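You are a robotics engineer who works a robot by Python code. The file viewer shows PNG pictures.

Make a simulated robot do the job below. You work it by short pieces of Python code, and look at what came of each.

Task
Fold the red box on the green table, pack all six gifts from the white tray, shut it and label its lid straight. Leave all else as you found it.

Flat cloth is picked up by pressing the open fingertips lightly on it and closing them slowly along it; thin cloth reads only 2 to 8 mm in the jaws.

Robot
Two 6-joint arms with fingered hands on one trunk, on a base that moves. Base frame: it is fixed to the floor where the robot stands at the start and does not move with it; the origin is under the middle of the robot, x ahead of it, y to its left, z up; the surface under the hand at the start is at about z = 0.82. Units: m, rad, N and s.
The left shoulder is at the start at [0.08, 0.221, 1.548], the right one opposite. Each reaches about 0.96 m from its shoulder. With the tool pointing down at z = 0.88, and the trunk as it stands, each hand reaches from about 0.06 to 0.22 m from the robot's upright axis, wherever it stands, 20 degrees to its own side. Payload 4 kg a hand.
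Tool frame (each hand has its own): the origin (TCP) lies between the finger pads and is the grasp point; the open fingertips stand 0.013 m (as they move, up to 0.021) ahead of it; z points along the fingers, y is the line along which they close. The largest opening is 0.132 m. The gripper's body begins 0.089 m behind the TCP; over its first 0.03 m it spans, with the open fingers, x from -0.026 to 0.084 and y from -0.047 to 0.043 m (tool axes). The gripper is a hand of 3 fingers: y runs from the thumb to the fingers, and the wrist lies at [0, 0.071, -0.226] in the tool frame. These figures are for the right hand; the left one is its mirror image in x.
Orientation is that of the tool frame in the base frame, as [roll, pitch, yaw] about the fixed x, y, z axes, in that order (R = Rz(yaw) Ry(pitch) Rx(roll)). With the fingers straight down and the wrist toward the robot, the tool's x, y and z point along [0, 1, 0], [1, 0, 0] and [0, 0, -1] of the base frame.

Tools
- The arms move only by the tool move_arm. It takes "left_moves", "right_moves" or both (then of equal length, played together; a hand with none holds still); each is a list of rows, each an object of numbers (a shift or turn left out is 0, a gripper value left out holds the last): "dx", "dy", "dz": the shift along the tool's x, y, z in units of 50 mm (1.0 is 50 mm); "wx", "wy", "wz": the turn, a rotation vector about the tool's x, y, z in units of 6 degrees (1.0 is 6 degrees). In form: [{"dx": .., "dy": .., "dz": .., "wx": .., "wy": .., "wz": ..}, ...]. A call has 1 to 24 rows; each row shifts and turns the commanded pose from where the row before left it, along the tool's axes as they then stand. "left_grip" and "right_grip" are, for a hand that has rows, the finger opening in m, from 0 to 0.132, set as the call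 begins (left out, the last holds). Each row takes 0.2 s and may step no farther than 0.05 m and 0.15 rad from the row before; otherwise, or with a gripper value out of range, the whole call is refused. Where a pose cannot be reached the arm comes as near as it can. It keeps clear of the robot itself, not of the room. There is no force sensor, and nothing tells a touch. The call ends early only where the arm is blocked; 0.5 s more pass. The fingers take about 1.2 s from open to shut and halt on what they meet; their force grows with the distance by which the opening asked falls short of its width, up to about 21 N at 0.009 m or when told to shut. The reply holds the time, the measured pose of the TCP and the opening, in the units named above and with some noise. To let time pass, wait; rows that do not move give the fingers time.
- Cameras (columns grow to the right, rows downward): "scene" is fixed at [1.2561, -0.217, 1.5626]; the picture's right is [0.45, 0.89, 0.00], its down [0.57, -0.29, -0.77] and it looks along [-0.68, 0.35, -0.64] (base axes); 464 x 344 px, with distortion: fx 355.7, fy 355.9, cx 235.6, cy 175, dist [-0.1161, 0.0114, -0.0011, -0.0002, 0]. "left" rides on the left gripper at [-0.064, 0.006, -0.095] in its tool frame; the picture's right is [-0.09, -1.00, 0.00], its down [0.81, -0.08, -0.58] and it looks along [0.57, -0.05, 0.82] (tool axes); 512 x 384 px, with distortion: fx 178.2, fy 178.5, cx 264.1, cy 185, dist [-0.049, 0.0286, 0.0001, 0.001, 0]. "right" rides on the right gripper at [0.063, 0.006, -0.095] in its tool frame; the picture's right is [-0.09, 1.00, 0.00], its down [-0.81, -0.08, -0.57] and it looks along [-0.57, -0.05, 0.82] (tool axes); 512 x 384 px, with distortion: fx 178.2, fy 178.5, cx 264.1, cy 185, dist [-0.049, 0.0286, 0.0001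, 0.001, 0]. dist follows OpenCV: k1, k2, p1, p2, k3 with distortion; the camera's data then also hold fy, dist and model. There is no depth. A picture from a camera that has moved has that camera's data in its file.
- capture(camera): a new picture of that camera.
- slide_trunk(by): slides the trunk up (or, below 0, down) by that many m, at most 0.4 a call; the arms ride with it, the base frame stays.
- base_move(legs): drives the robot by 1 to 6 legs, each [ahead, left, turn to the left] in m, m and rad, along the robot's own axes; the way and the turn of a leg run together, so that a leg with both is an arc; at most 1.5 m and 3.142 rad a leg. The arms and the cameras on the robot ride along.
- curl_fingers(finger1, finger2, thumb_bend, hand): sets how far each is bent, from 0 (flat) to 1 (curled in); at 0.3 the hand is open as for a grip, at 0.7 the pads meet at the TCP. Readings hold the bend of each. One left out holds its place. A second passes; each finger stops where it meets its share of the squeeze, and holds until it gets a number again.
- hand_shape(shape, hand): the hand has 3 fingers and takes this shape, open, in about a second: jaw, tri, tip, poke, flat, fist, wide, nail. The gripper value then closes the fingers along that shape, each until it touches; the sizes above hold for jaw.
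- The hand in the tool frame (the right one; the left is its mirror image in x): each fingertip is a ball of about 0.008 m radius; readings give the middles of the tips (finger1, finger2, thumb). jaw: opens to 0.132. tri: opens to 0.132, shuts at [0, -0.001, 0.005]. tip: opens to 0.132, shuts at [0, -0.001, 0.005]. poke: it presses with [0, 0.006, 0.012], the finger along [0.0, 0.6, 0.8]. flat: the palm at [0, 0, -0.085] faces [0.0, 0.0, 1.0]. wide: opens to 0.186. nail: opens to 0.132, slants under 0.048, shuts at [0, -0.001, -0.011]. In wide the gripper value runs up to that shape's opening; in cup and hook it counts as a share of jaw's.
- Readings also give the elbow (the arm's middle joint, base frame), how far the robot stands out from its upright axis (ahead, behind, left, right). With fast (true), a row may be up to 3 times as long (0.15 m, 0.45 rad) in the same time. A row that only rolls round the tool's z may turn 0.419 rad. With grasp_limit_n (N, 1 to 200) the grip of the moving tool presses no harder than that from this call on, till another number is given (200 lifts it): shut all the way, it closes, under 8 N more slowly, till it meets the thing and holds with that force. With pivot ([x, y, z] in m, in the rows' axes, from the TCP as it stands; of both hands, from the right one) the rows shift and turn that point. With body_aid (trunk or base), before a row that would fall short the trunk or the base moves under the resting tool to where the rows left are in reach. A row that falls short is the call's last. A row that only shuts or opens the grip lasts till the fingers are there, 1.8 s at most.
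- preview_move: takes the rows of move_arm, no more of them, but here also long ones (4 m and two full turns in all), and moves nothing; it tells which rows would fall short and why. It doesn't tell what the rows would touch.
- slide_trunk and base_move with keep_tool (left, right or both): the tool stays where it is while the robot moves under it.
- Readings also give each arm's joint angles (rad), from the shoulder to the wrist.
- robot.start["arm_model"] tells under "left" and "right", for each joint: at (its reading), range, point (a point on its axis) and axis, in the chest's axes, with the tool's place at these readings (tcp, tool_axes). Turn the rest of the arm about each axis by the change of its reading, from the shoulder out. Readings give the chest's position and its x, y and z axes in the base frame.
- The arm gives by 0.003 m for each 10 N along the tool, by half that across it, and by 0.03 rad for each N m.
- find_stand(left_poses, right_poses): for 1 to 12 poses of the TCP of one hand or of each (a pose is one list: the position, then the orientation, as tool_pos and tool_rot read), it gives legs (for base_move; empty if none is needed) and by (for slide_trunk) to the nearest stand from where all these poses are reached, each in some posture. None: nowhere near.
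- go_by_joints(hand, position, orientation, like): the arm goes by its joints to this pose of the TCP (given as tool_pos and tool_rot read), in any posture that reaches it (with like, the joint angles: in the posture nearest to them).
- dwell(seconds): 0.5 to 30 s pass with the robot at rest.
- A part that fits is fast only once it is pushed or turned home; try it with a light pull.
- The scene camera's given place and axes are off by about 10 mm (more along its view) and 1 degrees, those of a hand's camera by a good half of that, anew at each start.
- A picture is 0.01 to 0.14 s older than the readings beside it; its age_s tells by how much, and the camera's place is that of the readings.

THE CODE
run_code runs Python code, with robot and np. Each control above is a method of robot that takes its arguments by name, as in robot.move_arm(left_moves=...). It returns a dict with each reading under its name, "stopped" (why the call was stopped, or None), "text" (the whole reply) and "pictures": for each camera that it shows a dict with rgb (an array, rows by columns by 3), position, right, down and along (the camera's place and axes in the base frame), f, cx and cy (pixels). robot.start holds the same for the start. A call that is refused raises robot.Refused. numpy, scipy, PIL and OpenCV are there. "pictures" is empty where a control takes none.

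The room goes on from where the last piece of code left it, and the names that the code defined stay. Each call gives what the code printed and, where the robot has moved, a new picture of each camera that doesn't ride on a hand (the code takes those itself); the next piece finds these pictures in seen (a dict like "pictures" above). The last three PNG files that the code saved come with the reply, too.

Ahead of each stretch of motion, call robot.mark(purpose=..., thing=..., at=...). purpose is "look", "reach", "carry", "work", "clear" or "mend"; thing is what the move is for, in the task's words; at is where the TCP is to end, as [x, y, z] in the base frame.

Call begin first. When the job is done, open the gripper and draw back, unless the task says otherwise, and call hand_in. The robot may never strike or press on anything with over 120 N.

Request:
begin()

```text
The code runs in /workdir/runs/start0.
clock: 0.0
left_tool_pos: [0.4291, 0.5502, 0.9182]
left_tool_rot: [-3.14, 0.003, 1.571]
left_opening: 0.1318
left_shape: jaw
left_bend: [0.3, 0.3, 0.3]
left_fingertips: [[-0.0119, 0.074, 0.005], [0.0127, 0.0744, 0.0051], [0.0001, -0.0753, 0.0043]]
left_joint angles: [0.667, 0.442, 0.0, 1.005, -0.449, -1.988, -0.735]
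left_elbow: [0.2336, 0.3431, 1.2246]
right_tool_pos: [0.5621, 0.0866, 0.9967]
right_tool_rot: [-3.14, 0.003, 1.57]
right_opening: 0.1319
right_shape: jaw
right_bend: [0.3, 0.3, 0.3]
right_fingertips: [[0.0116, 0.0738, 0.0048], [-0.0116, 0.0738, 0.0047], [-0.0006, -0.0753, 0.004]]
right_joint angles: [-0.508, 0.801, 0.0, 0.614, 0.354, -2.021, 0.562]
right_elbow: [0.3402, -0.0749, 1.318]
trunk travel left (down, up): [-0.801, 0.039]
robot x, y, heading: [0.0014, -0.0003, 0.005]
stands out: [0.698, 0.29, 0.606, 0.316]
chest position: [0.0047, 0.0026, 1.5494]
chest axes: [[1.0, 0.0, -0.0029], [0.0, 1.0, -0.0017], [0.0029, 0.0017, 1.0]]
at 0 s; pictures: scene
```

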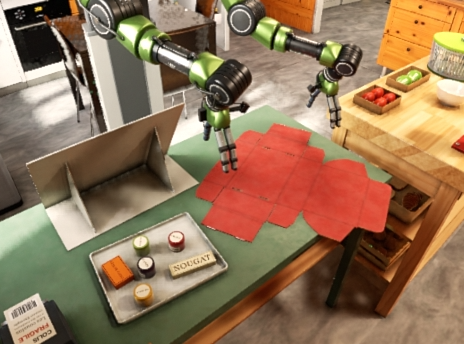

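```python
from PIL import Image
import cv2, json
print(robot.start.keys())
def save(p,name,scale=2,crop=None):
    im=Image.fromarray(p['rgb'])
    if crop: im=im.crop(crop)
    im=im.resize((int(im.width*scale),int(im.height*scale)),Image.LANCZOS); im.save(name)
P={}
for c in ['scene','left','right']:
    r=robot.capture(camera=c)
    p=r['pictures'][c]; P[c]=p
    print(c,{k:v for k,v in p.items() if k!='rgb'})
    save(p,c+'.png',3 if c=='scene' else 2)
print(r['text'])
print(robot.start['arm_model'])
```

```text
dict_keys(['stopped', 'text', 'clock', 'left_tool_pos', 'left_tool_rot', 'left_opening', 'left_shape', 'left_bend', 'left_fingertips', 'left_joint angles', 'left_elbow', 'right_tool_pos', 'right_tool_rot', 'right_opening', 'right_shape', 'right_bend', 'right_fingertips', 'right_joint angles', 'right_elbow', 'trunk travel left (down, up)', 'robot x, y, heading', 'stands out', 'chest position', 'chest axes', 'pictures', 'arm_model'])
scene {'position': array([ 1.2561, -0.217 ,  1.5626]), 'right': array([0.4518, 0.8921, 0.    ]), 'down': array([ 0.5738, -0.2906, -0.7657]), 'along': array([-0.6831,  0.346 , -0.6432]), 'f': 355.7, 'cx': 235.6, 'cy': 175.0, 'fy': 355.9, 'dist': array([-0.1161,  0.0114, -0.0011, -0.0002,  0.    ]), 'model': 'radial', 'age_s': 0.105}
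left {'position': array([0.435 , 0.4869, 1.0135]), 'right': array([-0.9957, -0.0926,  0.0021]), 'down': array([-0.0746,  0.8153,  0.5742]), 'along': array([-0.0549,  0.5716, -0.8187]), 'f': 178.2, 'cx': 264.1, 'cy': 185.0, 'fy': 178.5, 'dist': array([-0.049 ,  0.0286,  0.0001,  0.001 ,  0.    ]), 'model': 'radial', 'age_s': 0.02}
right {'position': array([0.5667, 0.1507, 1.0918]), 'right': array([ 0.9957, -0.0924, -0.0011]), 'down': array([-0.0748, -0.8136,  0.5766]), 'along': array([-0.0542, -0.574 , -0.817 ]), 'f': 178.2, 'cx': 264.1, 'cy': 185.0, 'fy': 178.5, 'dist': array([-0.049 ,  0.0286,  0.0001,  0.001 ,  0.    ]), 'model': 'radial', 'age_s': 0.042}
taken
{'left': {'at': [0.66689, 0.44209, 0.0, 1.00496, -0.4489, -1.98793, -0.73548], 'range': [[-1.8675, 1.8675], [-1.15192, 2.16421], [0.0, 0.0], [0.03491, 2.56563], [-2.86234, 2.86234], [-2.00713, 2.00713], [-3.00197, 3.00197]], 'point': [[0.0751, 0.218, 0.1044], [0.0754, 0.2182, 0.0007], [0.1136, 0.2481, -0.1008], [0.2294, 0.3391, -0.3213], [0.3112, 0.4035, -0.3721], [0.4926, 0.5463, -0.4001], [0.4479, 0.5464, -0.4539]], 'axis': [[-0.0029, -0.0017, 1.0], [0.6185, -0.7858, 0.0005], [0.0, 0.0, 0.0], [0.6185, -0.7858, 0.0005], [-0.7801, -0.614, 0.1202], [0.5164, -0.7403, -0.4304], [0.639, -0.0015, 0.7692]], 'slides': [False, False, False, False, False, False, False], 'tcp': [0.4231, 0.5468, -0.626], 'tool_axes': [[-0.0004, 1.0, 0.0023], [1.0, 0.0004, 0.005], [0.005, 0.0023, -1.0]]}, 'right': {'at': [-0.50737, 0.80093, 0.0, 0.61418, 0.35378, -2.02057, 0.56182], 'range': [[-1.8675, 1.8675], [-1.15192, 2.16421], [0.0, 0.0], [0.03491, 2.56563], [-2.86234, 2.86234], [-2.00713, 2.00713], [-3.00197, 3.00197]], 'point': [[0.0751, -0.2237, 0.1036], [0.0754, -0.2235, 0.0], [0.1463, -0.1841, -0.0781], [0.3346, -0.0795, -0.2328],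 [0.4241, -0.0297, -0.2869], [0.625, 0.082, -0.3222], [0.5802, 0.0821, -0.376]], 'axis': [[0.0029, 0.0017, -1.0], [0.4858, -0.8741, -0.0001], [0.0, 0.0, 0.0], [0.4858, -0.8741, -0.0001], [0.8639, 0.4802, -0.1517], [0.4098, -0.8455, -0.3425], [-0.6392, 0.0017, -0.769]], 'slides': [False, False, False, False, False, False, False], 'tcp': [0.5553, 0.0825, -0.5481], 'tool_axes': [[-0.0001, 1.0, 0.0023], [1.0, 0.0001, 0.0047], [0.0047, 0.0023, -1.0]]}}
at 0 s; pictures: scene.png, left.png, right.png
```

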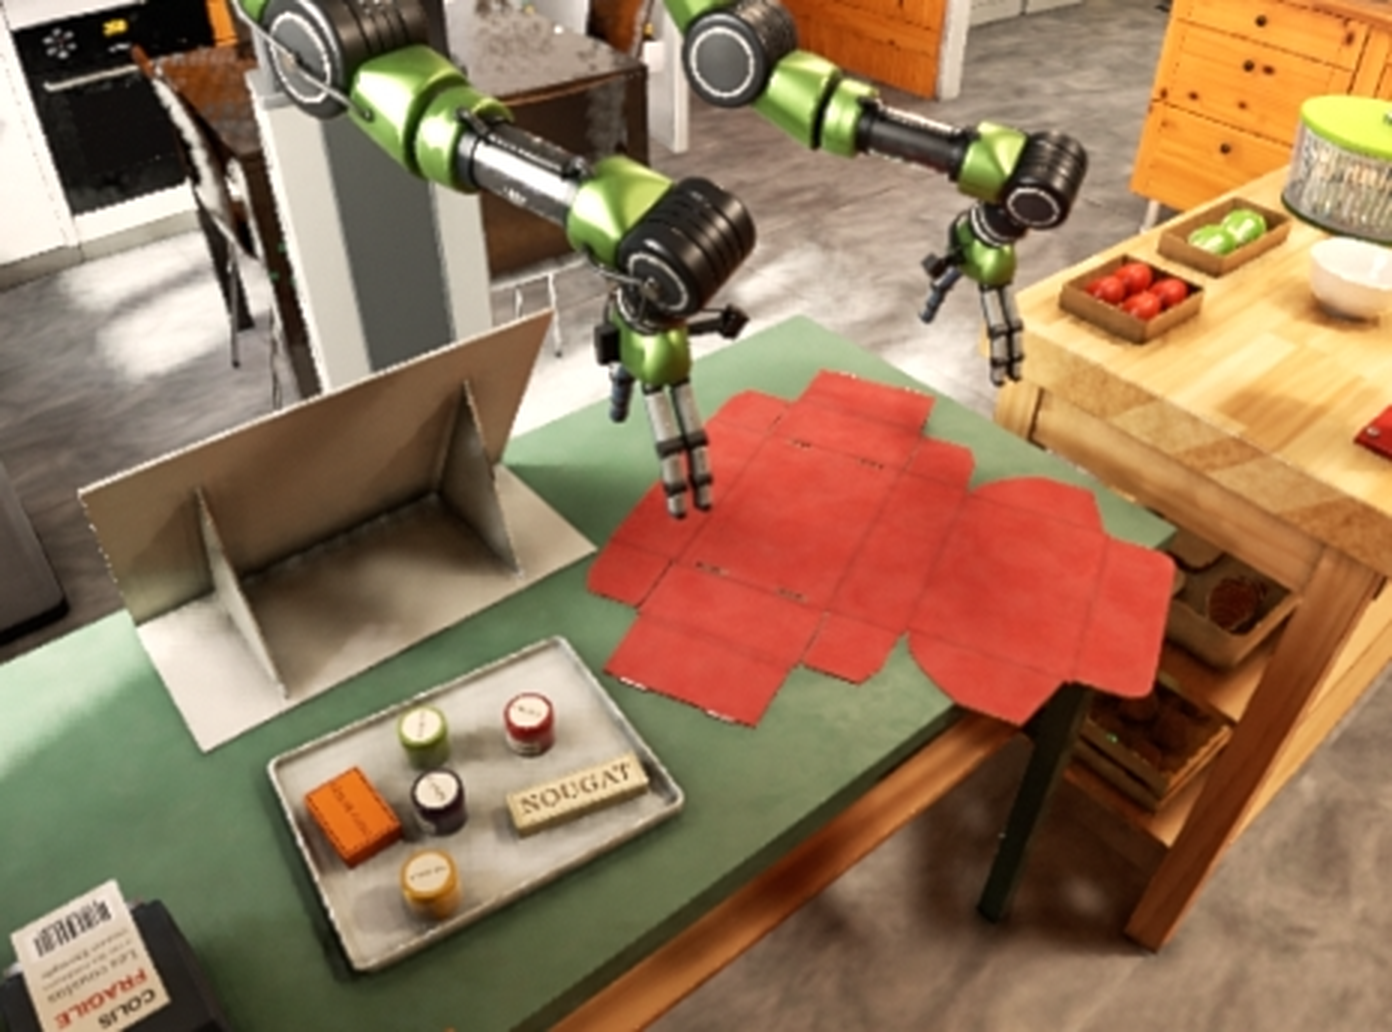

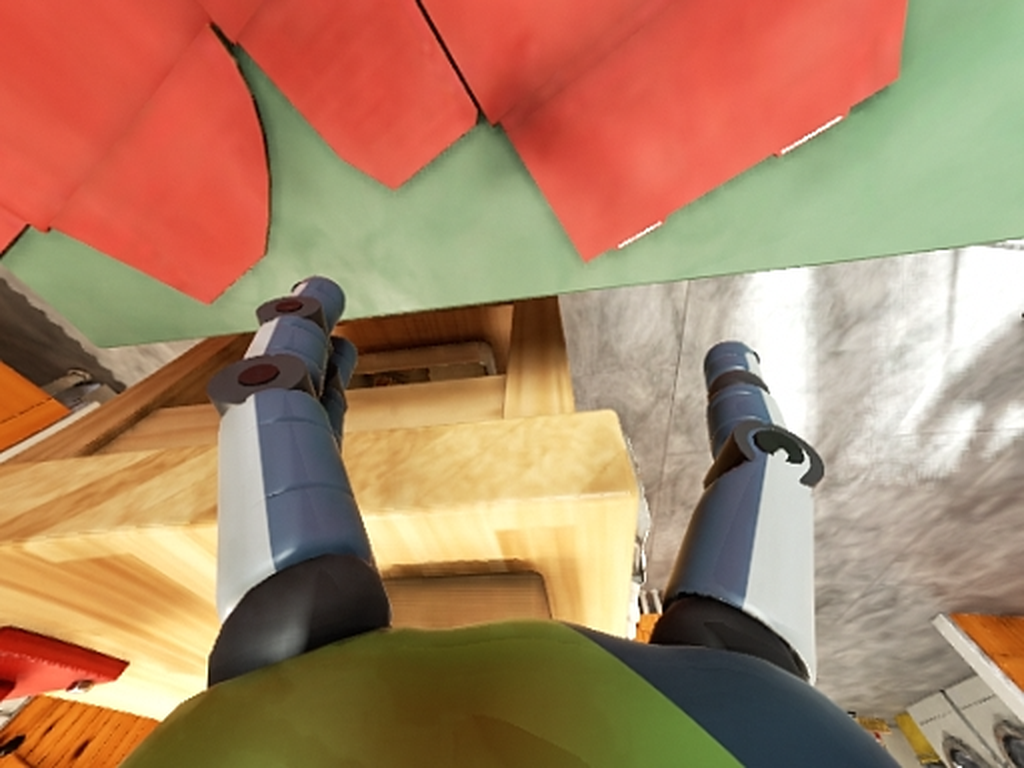

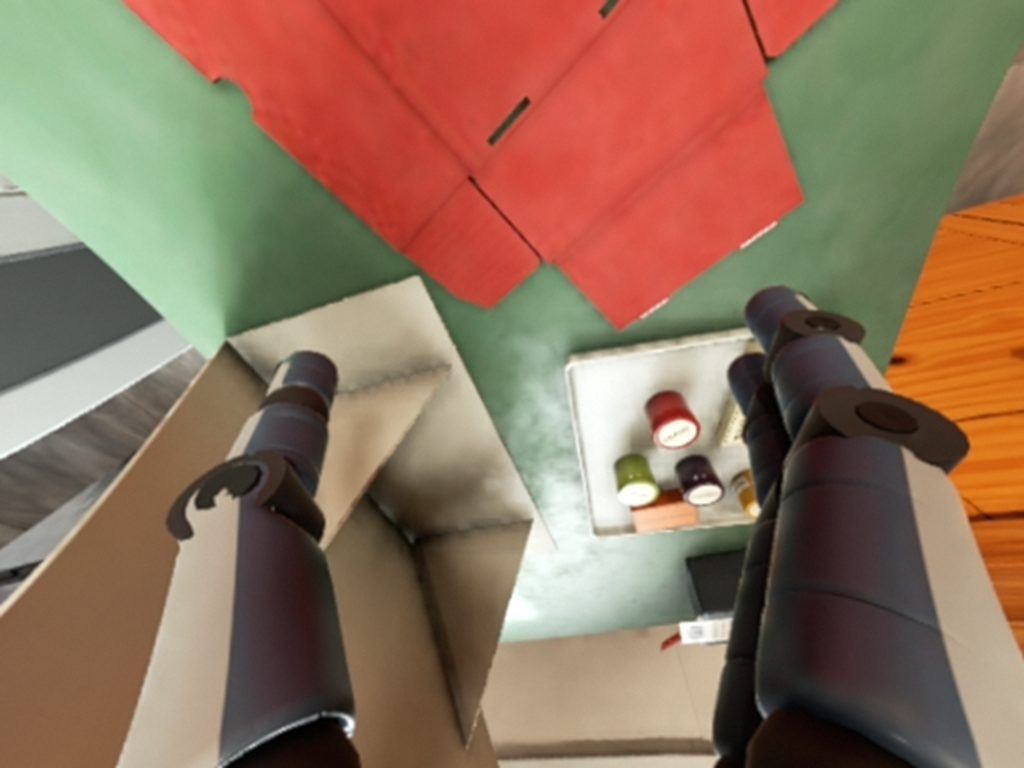

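```python
from scipy.spatial.transform import Rotation as Rot
from PIL import ImageDraw
def cam(p):
    K=np.array([[p['f'],0,p['cx']],[0,p.get('fy',p['f']),p['cy']],[0,0,1.]])
    R=np.array([p['right'],p['down'],p['along']],float)
    return K,np.array(p['dist'],float),R,np.array(p['position'],float)
def proj(p,X):
    K,D,R,c=cam(p); X=np.asarray(X,float); sh=X.shape[:-1]
    Y=(X.reshape(-1,3)-c)@R.T
    x=Y[:,0]/Y[:,2]; y=Y[:,1]/Y[:,2]; r2=x*x+y*y
    k=1+D[0]*r2+D[1]*r2*r2+D[4]*r2**3
    xd=x*k+2*D[2]*x*y+D[3]*(r2+2*x*x); yd=y*k+D[2]*(r2+2*y*y)+2*D[3]*x*y
    uv=np.stack([K[0,0]*xd+K[0,2],K[1,1]*yd+K[1,2]],-1)
    uv[(Y[:,2]<=0.005)|(r2>4.5)]=-1e4
    return uv.reshape(sh+(2,))
def ray(p,uv):
    K,D,R,c=cam(p)
    n=cv2.undistortPointsIter(np.array(uv,float).reshape(-1,1,2),K,D,None,None,(cv2.TERM_CRITERIA_COUNT|cv2.TERM_CRITERIA_EPS,100,1e-9)).reshape(-1,2)
    d=np.c_[n,np.ones(len(n))]@R
    return c,d/np.linalg.norm(d,axis=1)[:,None]
def onz(p,uv,z):
    c,d=ray(p,uv); t=(z-c[2])/d[:,2]; return c+t[:,None]*d
def rect(p,z,x0,x1,y0,y1,res=0.001,grid=0.05,name=None):
    # picture: up = +x, left = +y
    xs=np.arange(x1,x0,-res); ys=np.arange(y1,y0,-res)
    XX,YY=np.meshgrid(xs,ys,indexing='ij')
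    uv=proj(p,np.stack([XX,YY,np.full_like(XX,z)],-1)).astype(np.float32)
    im=cv2.remap(p['rgb'],uv[...,0],uv[...,1],cv2.INTER_CUBIC)
    im=Image.fromarray(im)
    if grid:
        d=ImageDraw.Draw(im)
        for x in np.arange(np.ceil(x0/grid)*grid,x1,grid):
            for y in np.arange(np.ceil(y0/grid)*grid,y1,grid):
                v=(x1-x)/res;u=(y1-y)/res
                d.line([u-3,v,u+3,v],fill=(0,255,255));d.line([u,v-3,u,v+3],fill=(0,255,255))
            d.text((2,(x1-x)/res-5),'%.2f'%x,fill=(255,255,0))
        for y in np.arange(np.ceil(y0/grid)*grid,y1,grid):
            d.text(((y1-y)/res-10,2),'%.2f'%y,fill=(255,255,0))
    if name: im.save(name)
    return im
rect(P['scene'],0.82,0.1,0.95,-0.75,0.65,0.001,name='a.png')
rect(P['left'],0.82,0.1,0.9,-0.1,0.7,0.001,name='b.png')
rect(P['right'],0.82,0.1,0.9,-0.5,0.5,0.001,name='c.png')
```

```text
at 0 s; pictures: a.png, b.png, c.png
```

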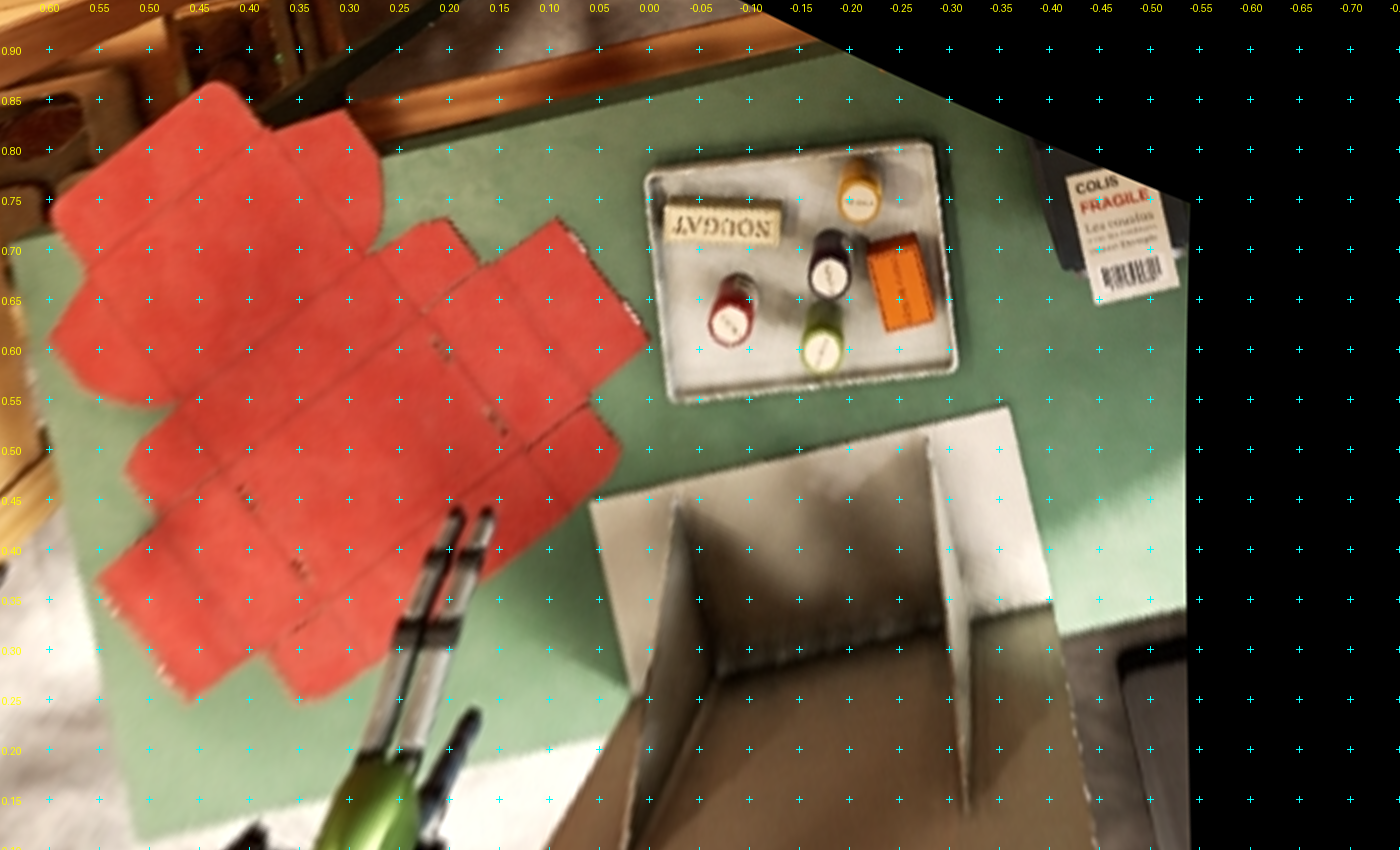

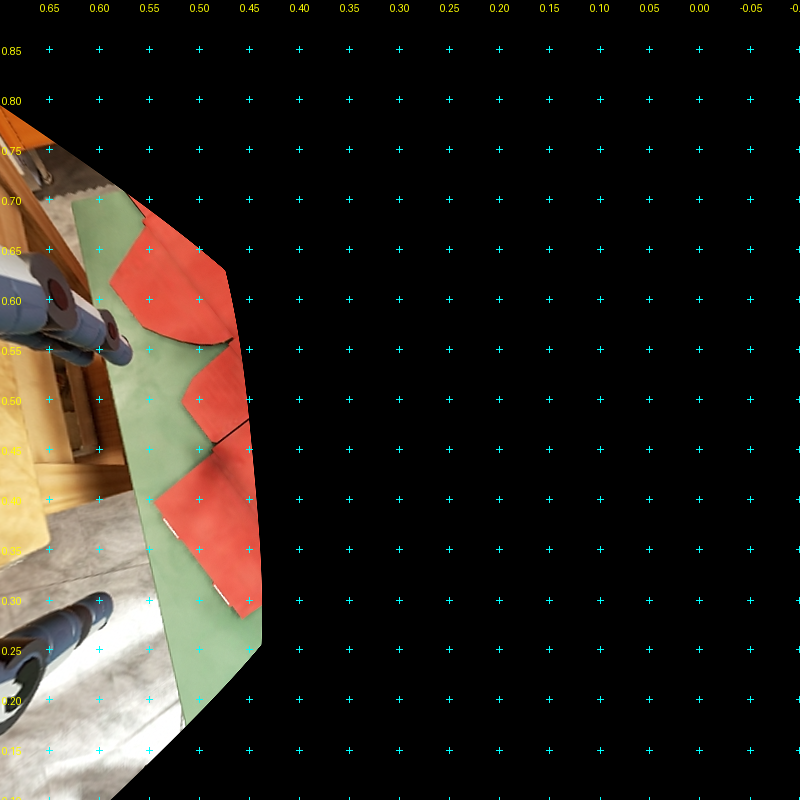

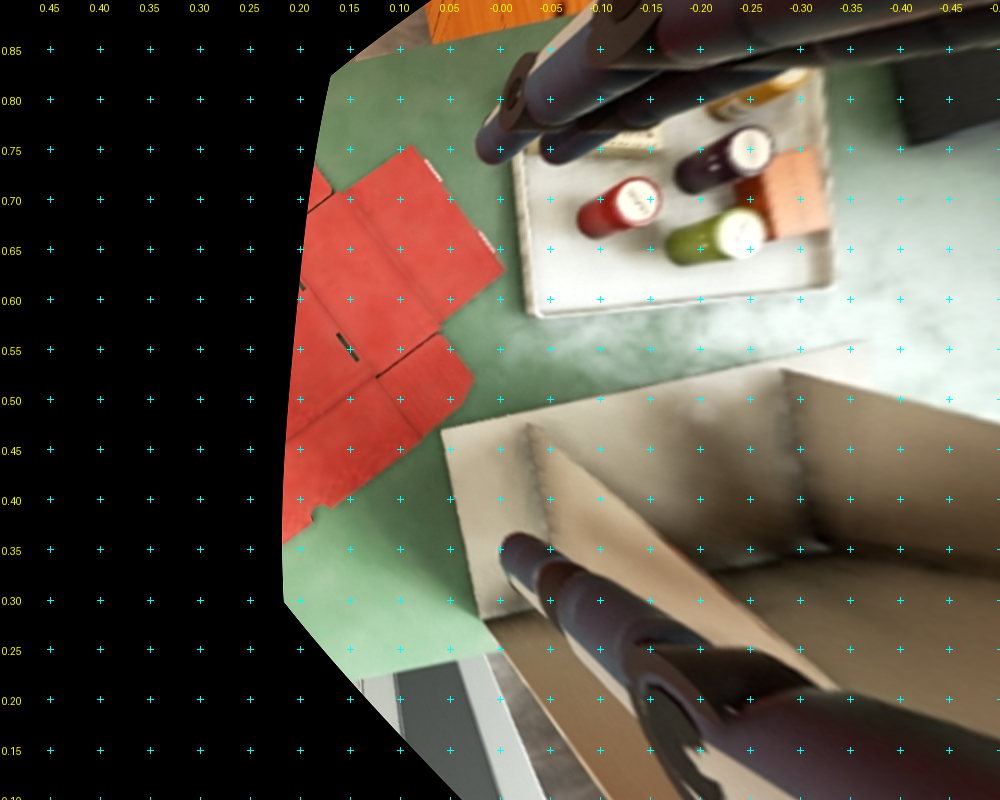

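```python
def cap(c,n=4):
    acc=[];pos=[];ax=[]
    for i in range(n):
        r=robot.capture(camera=c); p=r['pictures'][c]; acc.append(p['rgb'].astype(float)); pos.append(p['position']); ax.append([p['right'],p['down'],p['along']])
    q=dict(p); q['rgb']=np.clip(np.mean(acc,0)+.5,0,255).astype(np.uint8); q['position']=np.mean(pos,0)
    A=np.mean(ax,0); U,_,V=np.linalg.svd(A); A=U@V; q['right'],q['down'],q['along']=A
    q['r']={k:v for k,v in r.items() if k not in('pictures','text')}
    return q
def zoom(p,box,s,name,step=10,marks=None):
    im=Image.fromarray(p['rgb']).crop(box); im=im.resize((im.width*s,im.height*s),Image.BICUBIC)
    d=ImageDraw.Draw(im)
    for u in range(int(np.ceil(box[0]/step))*step,box[2],step):
        x=(u-box[0]+.5)*s; d.line([x,0,x,6],fill=(0,255,255)); d.text((x-8,8),str(u),fill=(255,255,0))
    for v in range(int(np.ceil(box[1]/step))*step,box[3],step):
        y=(v-box[1]+.5)*s; d.line([0,y,6,y],fill=(0,255,255)); d.text((8,y-5),str(v),fill=(255,255,0))
    if marks is not None:
        for (u,v) in marks:
            x=(u-box[0]+.5)*s;y=(v-box[1]+.5)*s
            d.line([x-4,y,x+4,y],fill=(0,255,255));d.line([x,y-4,x,y+4],fill=(0,255,255))
    im.save(name); return im
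P0={c:cap(c,8) for c in ['scene','left','right']}
zoom(P0['scene'],(185,95,405,255),6,'a.png')
zoom(P0['right'],(40,0,440,200),3,'b.png',20)
zoom(P0['left'],(0,0,480,200),3,'c.png',20)
```

```text
at 0 s; pictures: a.png, b.png, c.png
```

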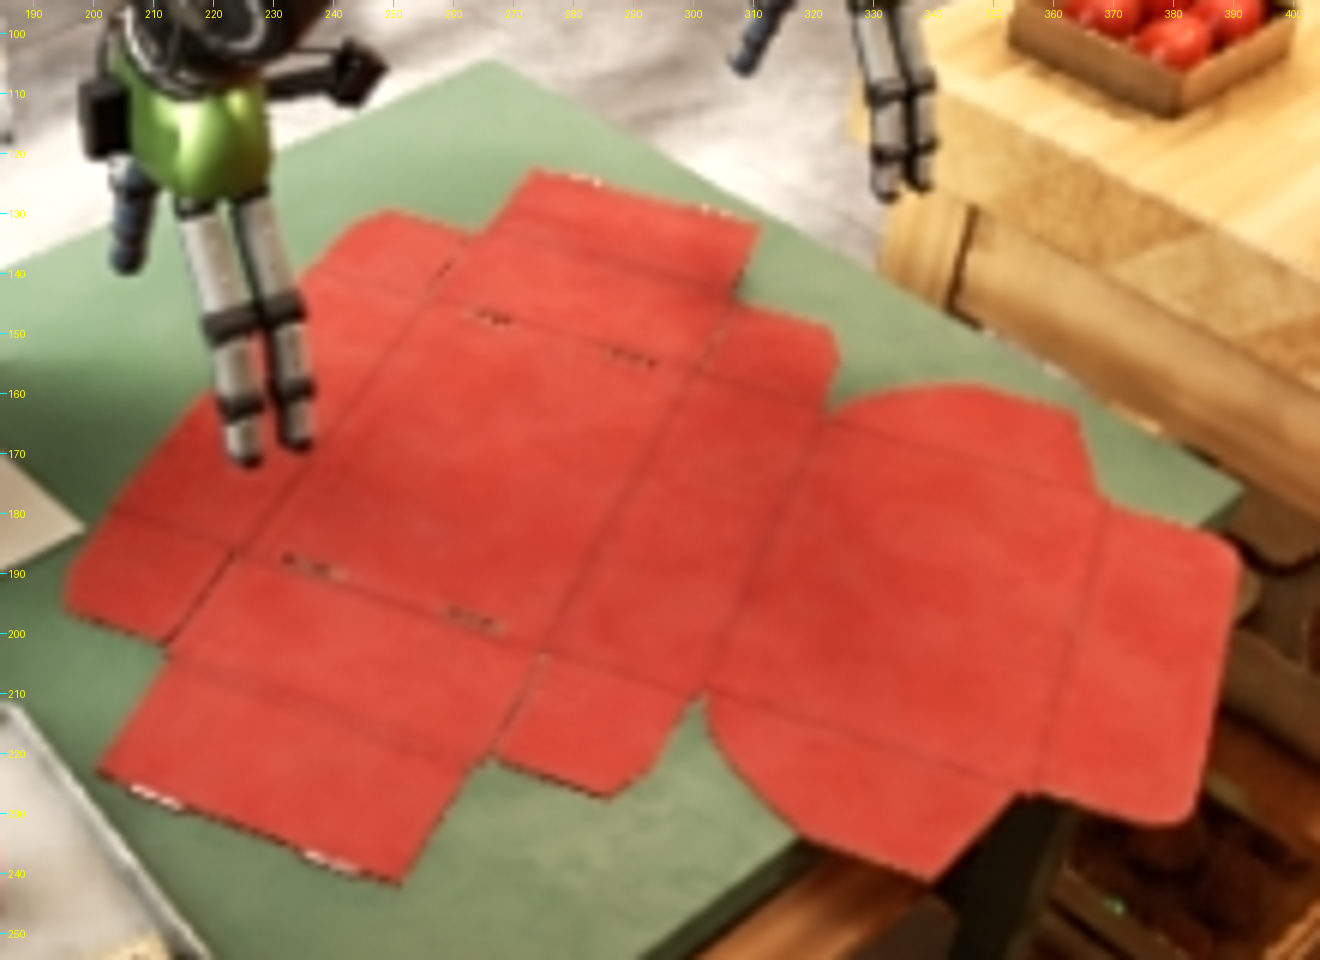

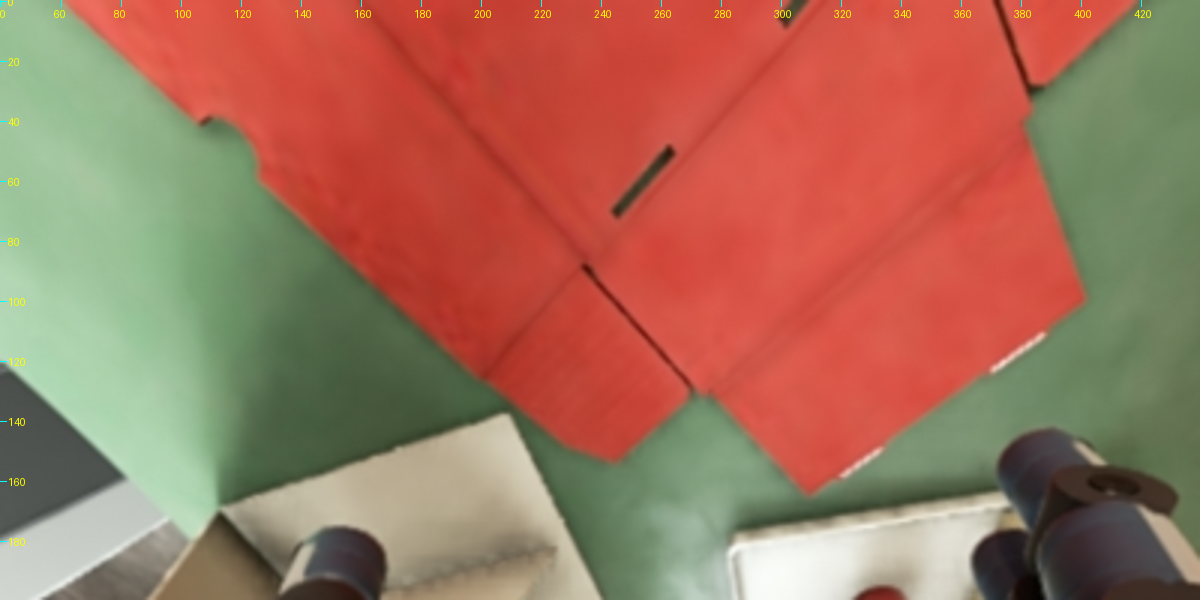

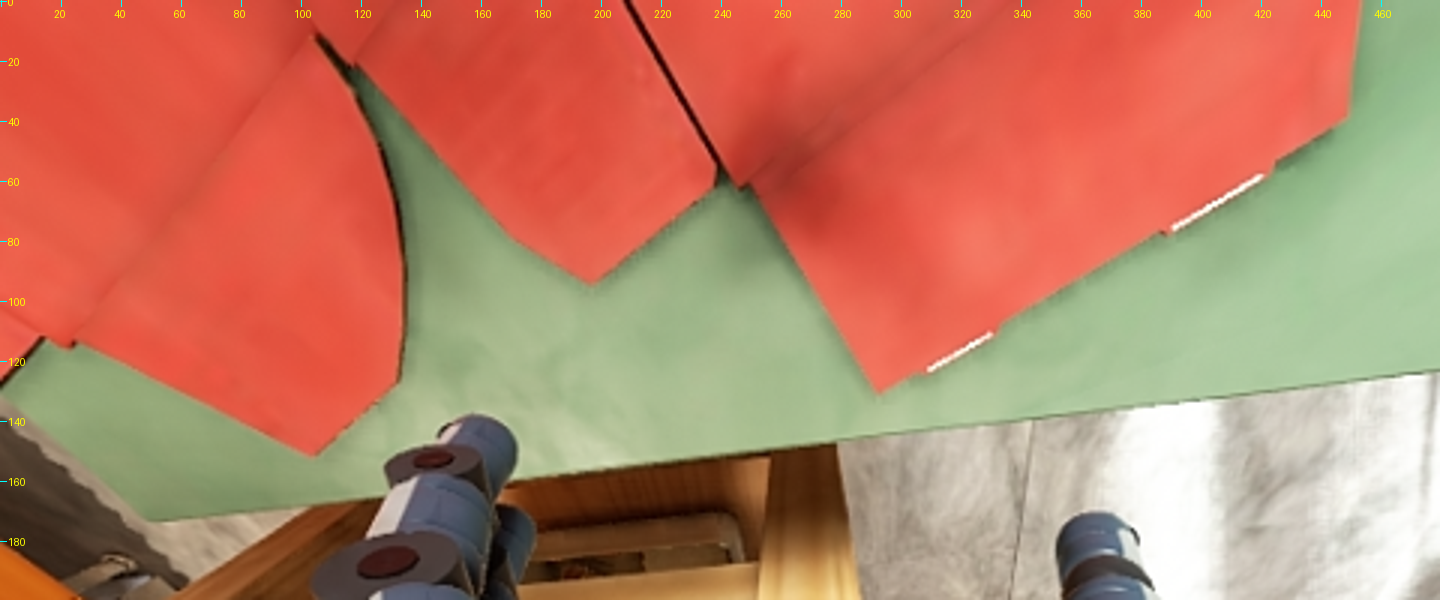

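```python
def toolpose(r,h):
    return np.array(r[h+'_tool_pos'],float),Rot.from_euler('xyz',r[h+'_tool_rot']).as_matrix()
def tips(r,h):
    t,R=toolpose(r,h); return t+np.array(r[h+'_fingertips'])@R.T
def sph(p,c,rad,n=24):
    d=c-p['position']; L=np.linalg.norm(d); d/=L
    a=np.cross(d,[0.3,0.5,0.8]);a/=np.linalg.norm(a);b=np.cross(d,a)
    rr=rad*np.sqrt(1-(rad/L)**2); cc=c-d*rad*rad/L
    return proj(p,np.array([cc+rr*(np.cos(t)*a+np.sin(t)*b) for t in np.linspace(0,2*np.pi,n,endpoint=False)]))
for h,nm,box in(('right','a.png',(120,130,420,230)),('left','b.png',(120,125,420,225))):
    p=P0[h]; T=tips(p['r'],h)
    m=np.vstack([sph(p,c,0.008,12) for c in T])
    print(h,proj(p,T))
    zoom(p,box,5,nm,20,m)
p=P0['scene']
m=proj(p,np.vstack([tips(p['r'],'right'),tips(p['r'],'left')])); print(m)
zoom(p,(185,85,355,185),8,'c.png',10,m)
```

```text
Traceback (most recent call last):
  File "code4", line 12, in <module>
    p=P0[h]; T=tips(p['r'],h)
               ~~~~^^^^^^^^^^
  File "code4", line 5, in tips
    t,R=toolpose(r,h); return t+np.array(r[h+'_fingertips'])@R.T
        ~~~~~~~~^^^^^
  File "code4", line 3, in toolpose
    return np.array(r[h+'_tool_pos'],float),Rot.from_euler('xyz',r[h+'_tool_rot']).as_matrix()
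                    ~^^^^^^^^^^^^^^^
KeyError: 'right_tool_pos'
at 0 s; pictures: none, as the robot has not moved
```

```python
print(P0['left']['r'])
S=robot.start
for h,nm,box in(('right','a.png',(120,130,420,230)),('left','b.png',(120,125,420,225))):
    p=P0[h]; T=tips(S,h)
    m=np.vstack([sph(p,c,0.008,12) for c in T])
    print(h,proj(p,T))
    zoom(p,box,5,nm,20,m)
p=P0['scene']
m=proj(p,np.vstack([tips(S,'right'),tips(S,'left')])); print(m)
zoom(p,(185,85,355,185),8,'c.png',10,m)
```

```text
{'stopped': None, 'taken': ''}
right [[383.93441279 152.38420215]
 [374.25574398 183.3829171 ]
 [158.73134394 187.17733649]]
left [[146.1530883  151.19110147]
 [155.71642596 183.72757863]
 [371.84988057 185.87605834]]
[[235.95563423 170.91083781]
 [227.70017703 173.50826809]
 [208.07579055 141.76447259]
 [333.9482817  129.45671378]
 [339.61367105 127.83805557]
 [310.71082346 108.6914818 ]]
at 0 s; pictures: a.png, b.png, c.png
```

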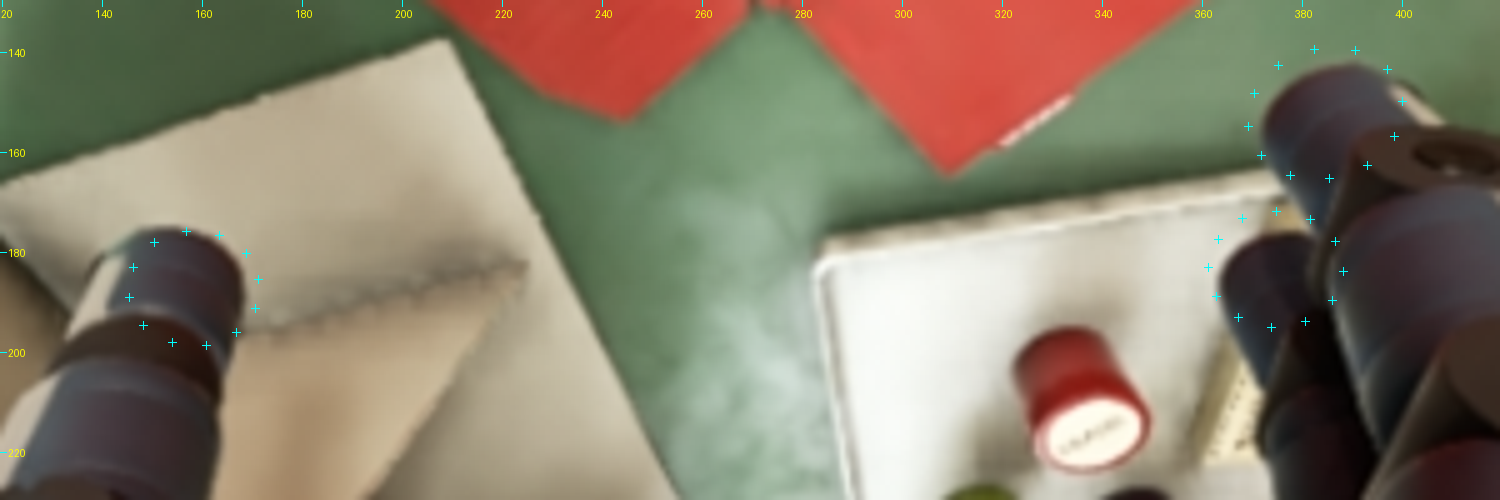

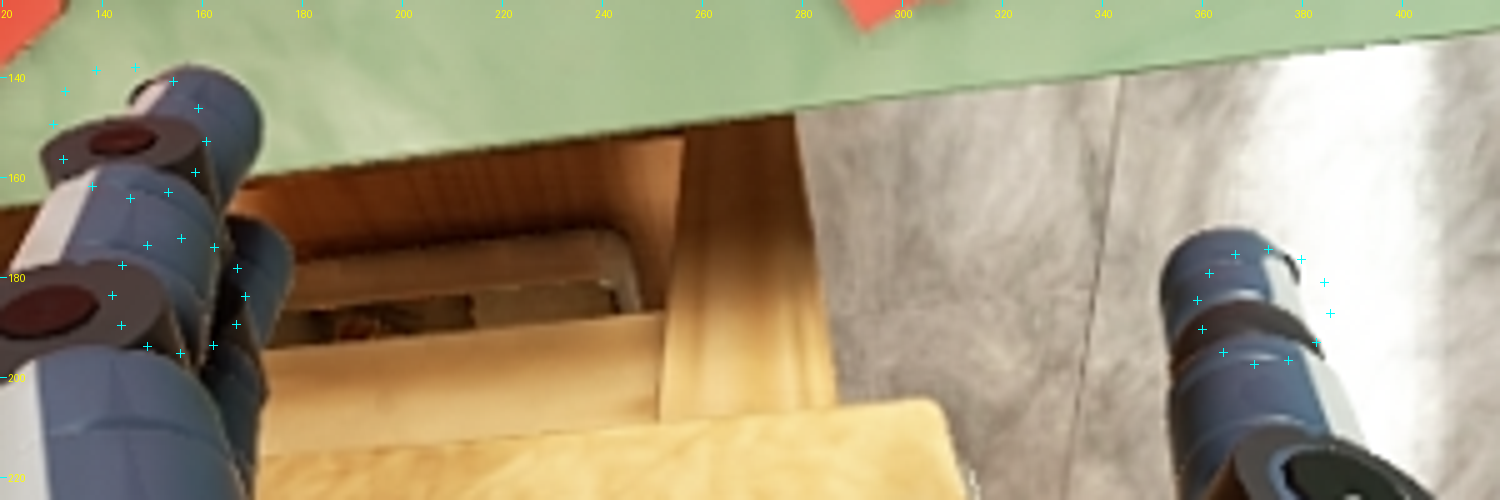

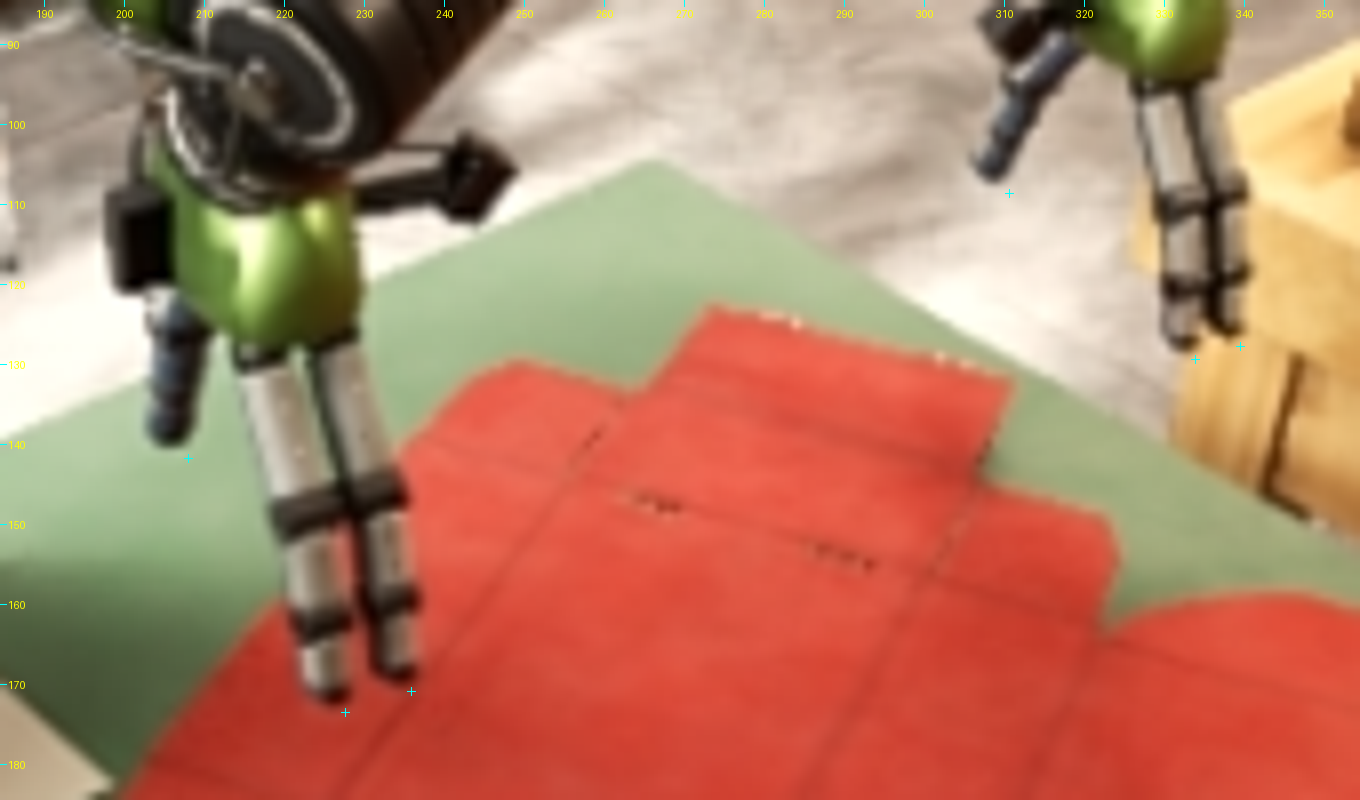

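```python
from scipy.optimize import least_squares
def zp(x,y,s,box): return (x/s+box[0]-.5,y/s+box[1]-.5)
sc=lambda x,y:zp(x,y,6,(185,95)); rc=lambda x,y:zp(x,y,3,(40,0)); lc=lambda x,y:zp(x,y,3,(0,0))
# corrections: camera-frame translation (3) + rotation vector (3)
CAL={'scene':np.zeros(6),'left':np.zeros(6),'right':np.zeros(6)}
def corr(p,c6):
    q=dict(p); R=np.array([p['right'],p['down'],p['along']],float)
    U,_,V=np.linalg.svd(R); R=U@V
    q['position']=np.array(p['position'])+c6[:3]@R
    R2=Rot.from_rotvec(c6[3:]).as_matrix().T@R
    q['right'],q['down'],q['along']=R2
    return q
obs={ # name: (height over table, {cam:uv})
'RA1':(0.002,{'scene':sc(97,771),'right':rc(810,495)}),
'RA2':(0.002,{'scene':sc(401,885),'right':rc(1086,298)}),
'RE1':(0.002,{'scene':sc(63,607),'right':rc(618,462)}),
'RS1':(0.002,{'scene':sc(165,643),'right':rc(692,391)}),
'RB1':(0.002,{'scene':sc(237,551),'right':rc(585,264)}),
'RS2':(0.002,{'scene':sc(491,757),'right':rc(1031,91)}),
'Rslot':(0.002,{'scene':sc(313,567),'right':rc(644,182)}),
'stand':(0.003,{'scene':sc(86,527),'right':rc(510,413)}),
'LA1':(0.002,{'scene':sc(532,168),'left':lc(1348,118)}),
'LA2':(0.002,{'scene':sc(760,224),'left':lc(880,394)}),
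'LE2':(0.002,{'scene':sc(832,326),'left':lc(592,286)}),
'LD':(0.002,{'scene':sc(1076,412),'left':lc(315,457)}),
'TFL':(0.0,{'scene':sc(1243,491),'left':lc(150,521)}),
}
TR=tips(S,'right');TL=tips(S,'left')
known=[('right',TR[0],(386.4,154.9),1.5),('right',TR[1],(376.3,186.4),1.5),('right',TR[2],(155.7,186.2),1.5),
('left',TL[0],(158.4,149.6),1.5),('left',TL[1],(166.1,178.3),1.5),('left',TL[2],(363.5,180.8),1.5),
('scene',TR[0],(233.3,166.8),.6),('scene',TR[1],(224.9,169.3),.6),('scene',TR[2],(205.6,137.6),.6),
('scene',TL[0],(332,125.7),.6),('scene',TL[1],(337.5,123.9),.6),('scene',TL[2],(308.4,104.9),.6)]
names=list(obs); cams=['scene','left','right']
def res(x):
    C={c:corr(P0[c],x[6*i:6*i+6]) for i,c in enumerate(cams)}
    zt=x[18]; r=[]
    for j,n in enumerate(names):
        X=np.r_[x[19+2*j:21+2*j],zt+obs[n][0]]
        for c,uv in obs[n][1].items(): r+=list((proj(C[c],X)-uv)/(0.5 if c=='scene' else 0.7))
    for c,X,uv,s in known: r+=list((proj(C[c],X)-uv)/s)
    r+=list(x[0:6]/np.array([.007,.007,.014,.012,.012,.012]))
    for i in(1,2): r+=list(x[6*i:6*i+6]/np.array([.004,.004,.008,.007,.007,.007]))
    r.append((zt-.82)/.01)
    return np.array(r)
x0=np.r_[np.zeros(18),.82,np.concatenate([onz(P0['scene'],[obs[n][1]['scene']],.82)[0,:2] for n in names])]
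s=least_squares(res,x0); x=s.x
np.set_printoptions(precision=4,suppress=True,linewidth=160)
print(x[:18].reshape(3,6),x[18]); print(np.round(s.fun,1))
cov=np.linalg.inv(s.jac.T@s.jac); print(np.sqrt(np.diag(cov))[:23])
for i,c in enumerate(cams): CAL[c]=x[6*i:6*i+6].copy()
ZT=x[18]
for j,n in enumerate(names): print(n,x[19+2*j:21+2*j])
C0={c:corr(P0[c],CAL[c]) for c in cams}
rect(C0['scene'],ZT+.002,0.1,0.95,-0.6,0.7,0.001,name='a.png')
```

```text
[[ 0.0015  0.0017  0.0017 -0.0102  0.0058 -0.004 ]
 [ 0.0007  0.0033 -0.0123 -0.0036 -0.0081 -0.005 ]
 [ 0.0004 -0.0006  0.0026  0.0028 -0.0012 -0.0118]] 0.8193004124774828
[-0.6  0.3  0.  -0.7 -0.6  0.3  0.  -0.4  0.3  0.9 -0.5  0.1  0.  -0.2  0.1  0.1  0.6 -0.3 -0.   0.3  0.3 -0.2  0.   0.1  0.4  0.5 -0.3  0.1 -0.2  0.   0.
 -0.2  0.4 -0.7 -0.  -0.1  0.4  0.2  0.2 -0.1 -0.5  0.8  0.   0.2 -0.4  0.4 -0.   0.2 -0.2 -1.1 -0.4  0.2  0.3 -0.2  0.  -0.2  0.3  0.8  0.4 -0.6  0.2  0.1
 -0.3  0.3  0.1 -0.3  0.3 -0.2 -0.1 -0.5 -0.3 -0.  -0.   0.3  0.5 -0.2  0.2  0.2  0.1 -0.9  0.5 -0.3  0.2  0.8 -1.5 -0.5 -1.2 -0.7  0.1 -0.2  0.3  0.4 -0.2
 -1.7 -0.1]
[0.0039 0.0036 0.0054 0.0036 0.0038 0.0026 0.0011 0.0011 0.001  0.0064 0.0051 0.0045 0.0011 0.0009 0.0009 0.0049 0.0058 0.0041 0.0014 0.0014 0.0016 0.0016
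 0.0013]
RA1 [ 0.6294 -0.0002]
RA2 [0.7504 0.0931]
RE1 [0.5232 0.0276]
RS1 [0.5667 0.0633]
RB1 [0.5225 0.1245]
RS2 [0.703  0.1683]
Rslot [0.5521 0.1528]
stand [0.4719 0.0604]
LA1 [0.2756 0.4535]
LA2 [0.3968 0.5466]
LE2 [0.504  0.5182]
LD [0.6306 0.5949]
TFL [0.7211 0.6369]
at 0 s; pictures: a.png
```

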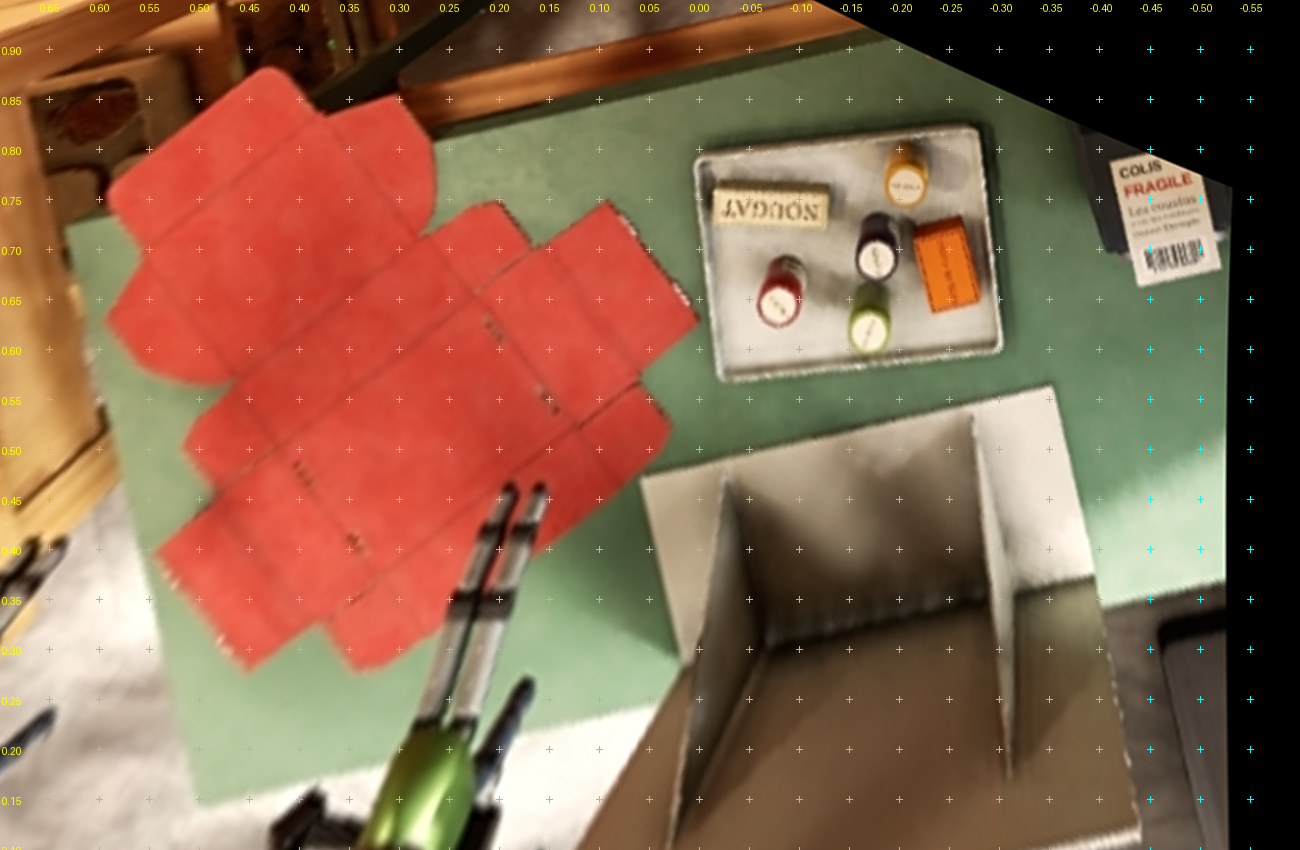

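```python
BOX={'c':np.array([0.5131,0.2733]),'a':np.radians(37.8)}
def Rz(a): return np.array([[np.cos(a),-np.sin(a),0],[np.sin(a),np.cos(a),0],[0,0,1.]])
def b2w(X): # box frame: u to the back (lid), v to the left, w up from table
    return np.asarray(X,float)@Rz(BOX['a']).T+np.r_[BOX['c'],ZT]
def w2b(X): return (np.asarray(X,float)-np.r_[BOX['c'],ZT])@Rz(BOX['a'])
def rectb(p,w,u0,u1,v0,v1,res=0.0005,grid=0.02,name=None):
    us=np.arange(u1,u0,-res); vs=np.arange(v1,v0,-res)
    U,V=np.meshgrid(us,vs,indexing='ij')
    uv=proj(p,b2w(np.stack([U,V,np.full_like(U,w)],-1))).astype(np.float32)
    im=Image.fromarray(cv2.remap(p['rgb'],uv[...,0],uv[...,1],cv2.INTER_CUBIC))
    d=ImageDraw.Draw(im)
    for x in np.arange(np.ceil(u0/grid)*grid,u1,grid):
        for y in np.arange(np.ceil(v0/grid)*grid,v1,grid):
            v=(u1-x)/res;u=(v1-y)/res
            d.line([u-2,v,u+2,v],fill=(0,255,255));d.line([u,v-2,u,v+2],fill=(0,255,255))
        d.text((2,(u1-x)/res-5),'%d'%round(x*1000),fill=(255,255,0))
    for y in np.arange(np.ceil(v0/grid)*grid,v1,grid):
        d.text(((v1-y)/res-10,2),'%d'%round(y*1000),fill=(255,255,0))
    if name: im.save(name)
    return im
rectb(C0['scene'],.002,-.2,.42,-.32,.32,name='a.png')
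rectb(C0['right'],.002,-.18,.16,-.32,.06,res=0.0004,name='b.png')
rectb(C0['left'],.002,-.12,.36,.06,.32,res=0.0004,name='c.png')
```

```text
at 0 s; pictures: a.png, b.png, c.png
```

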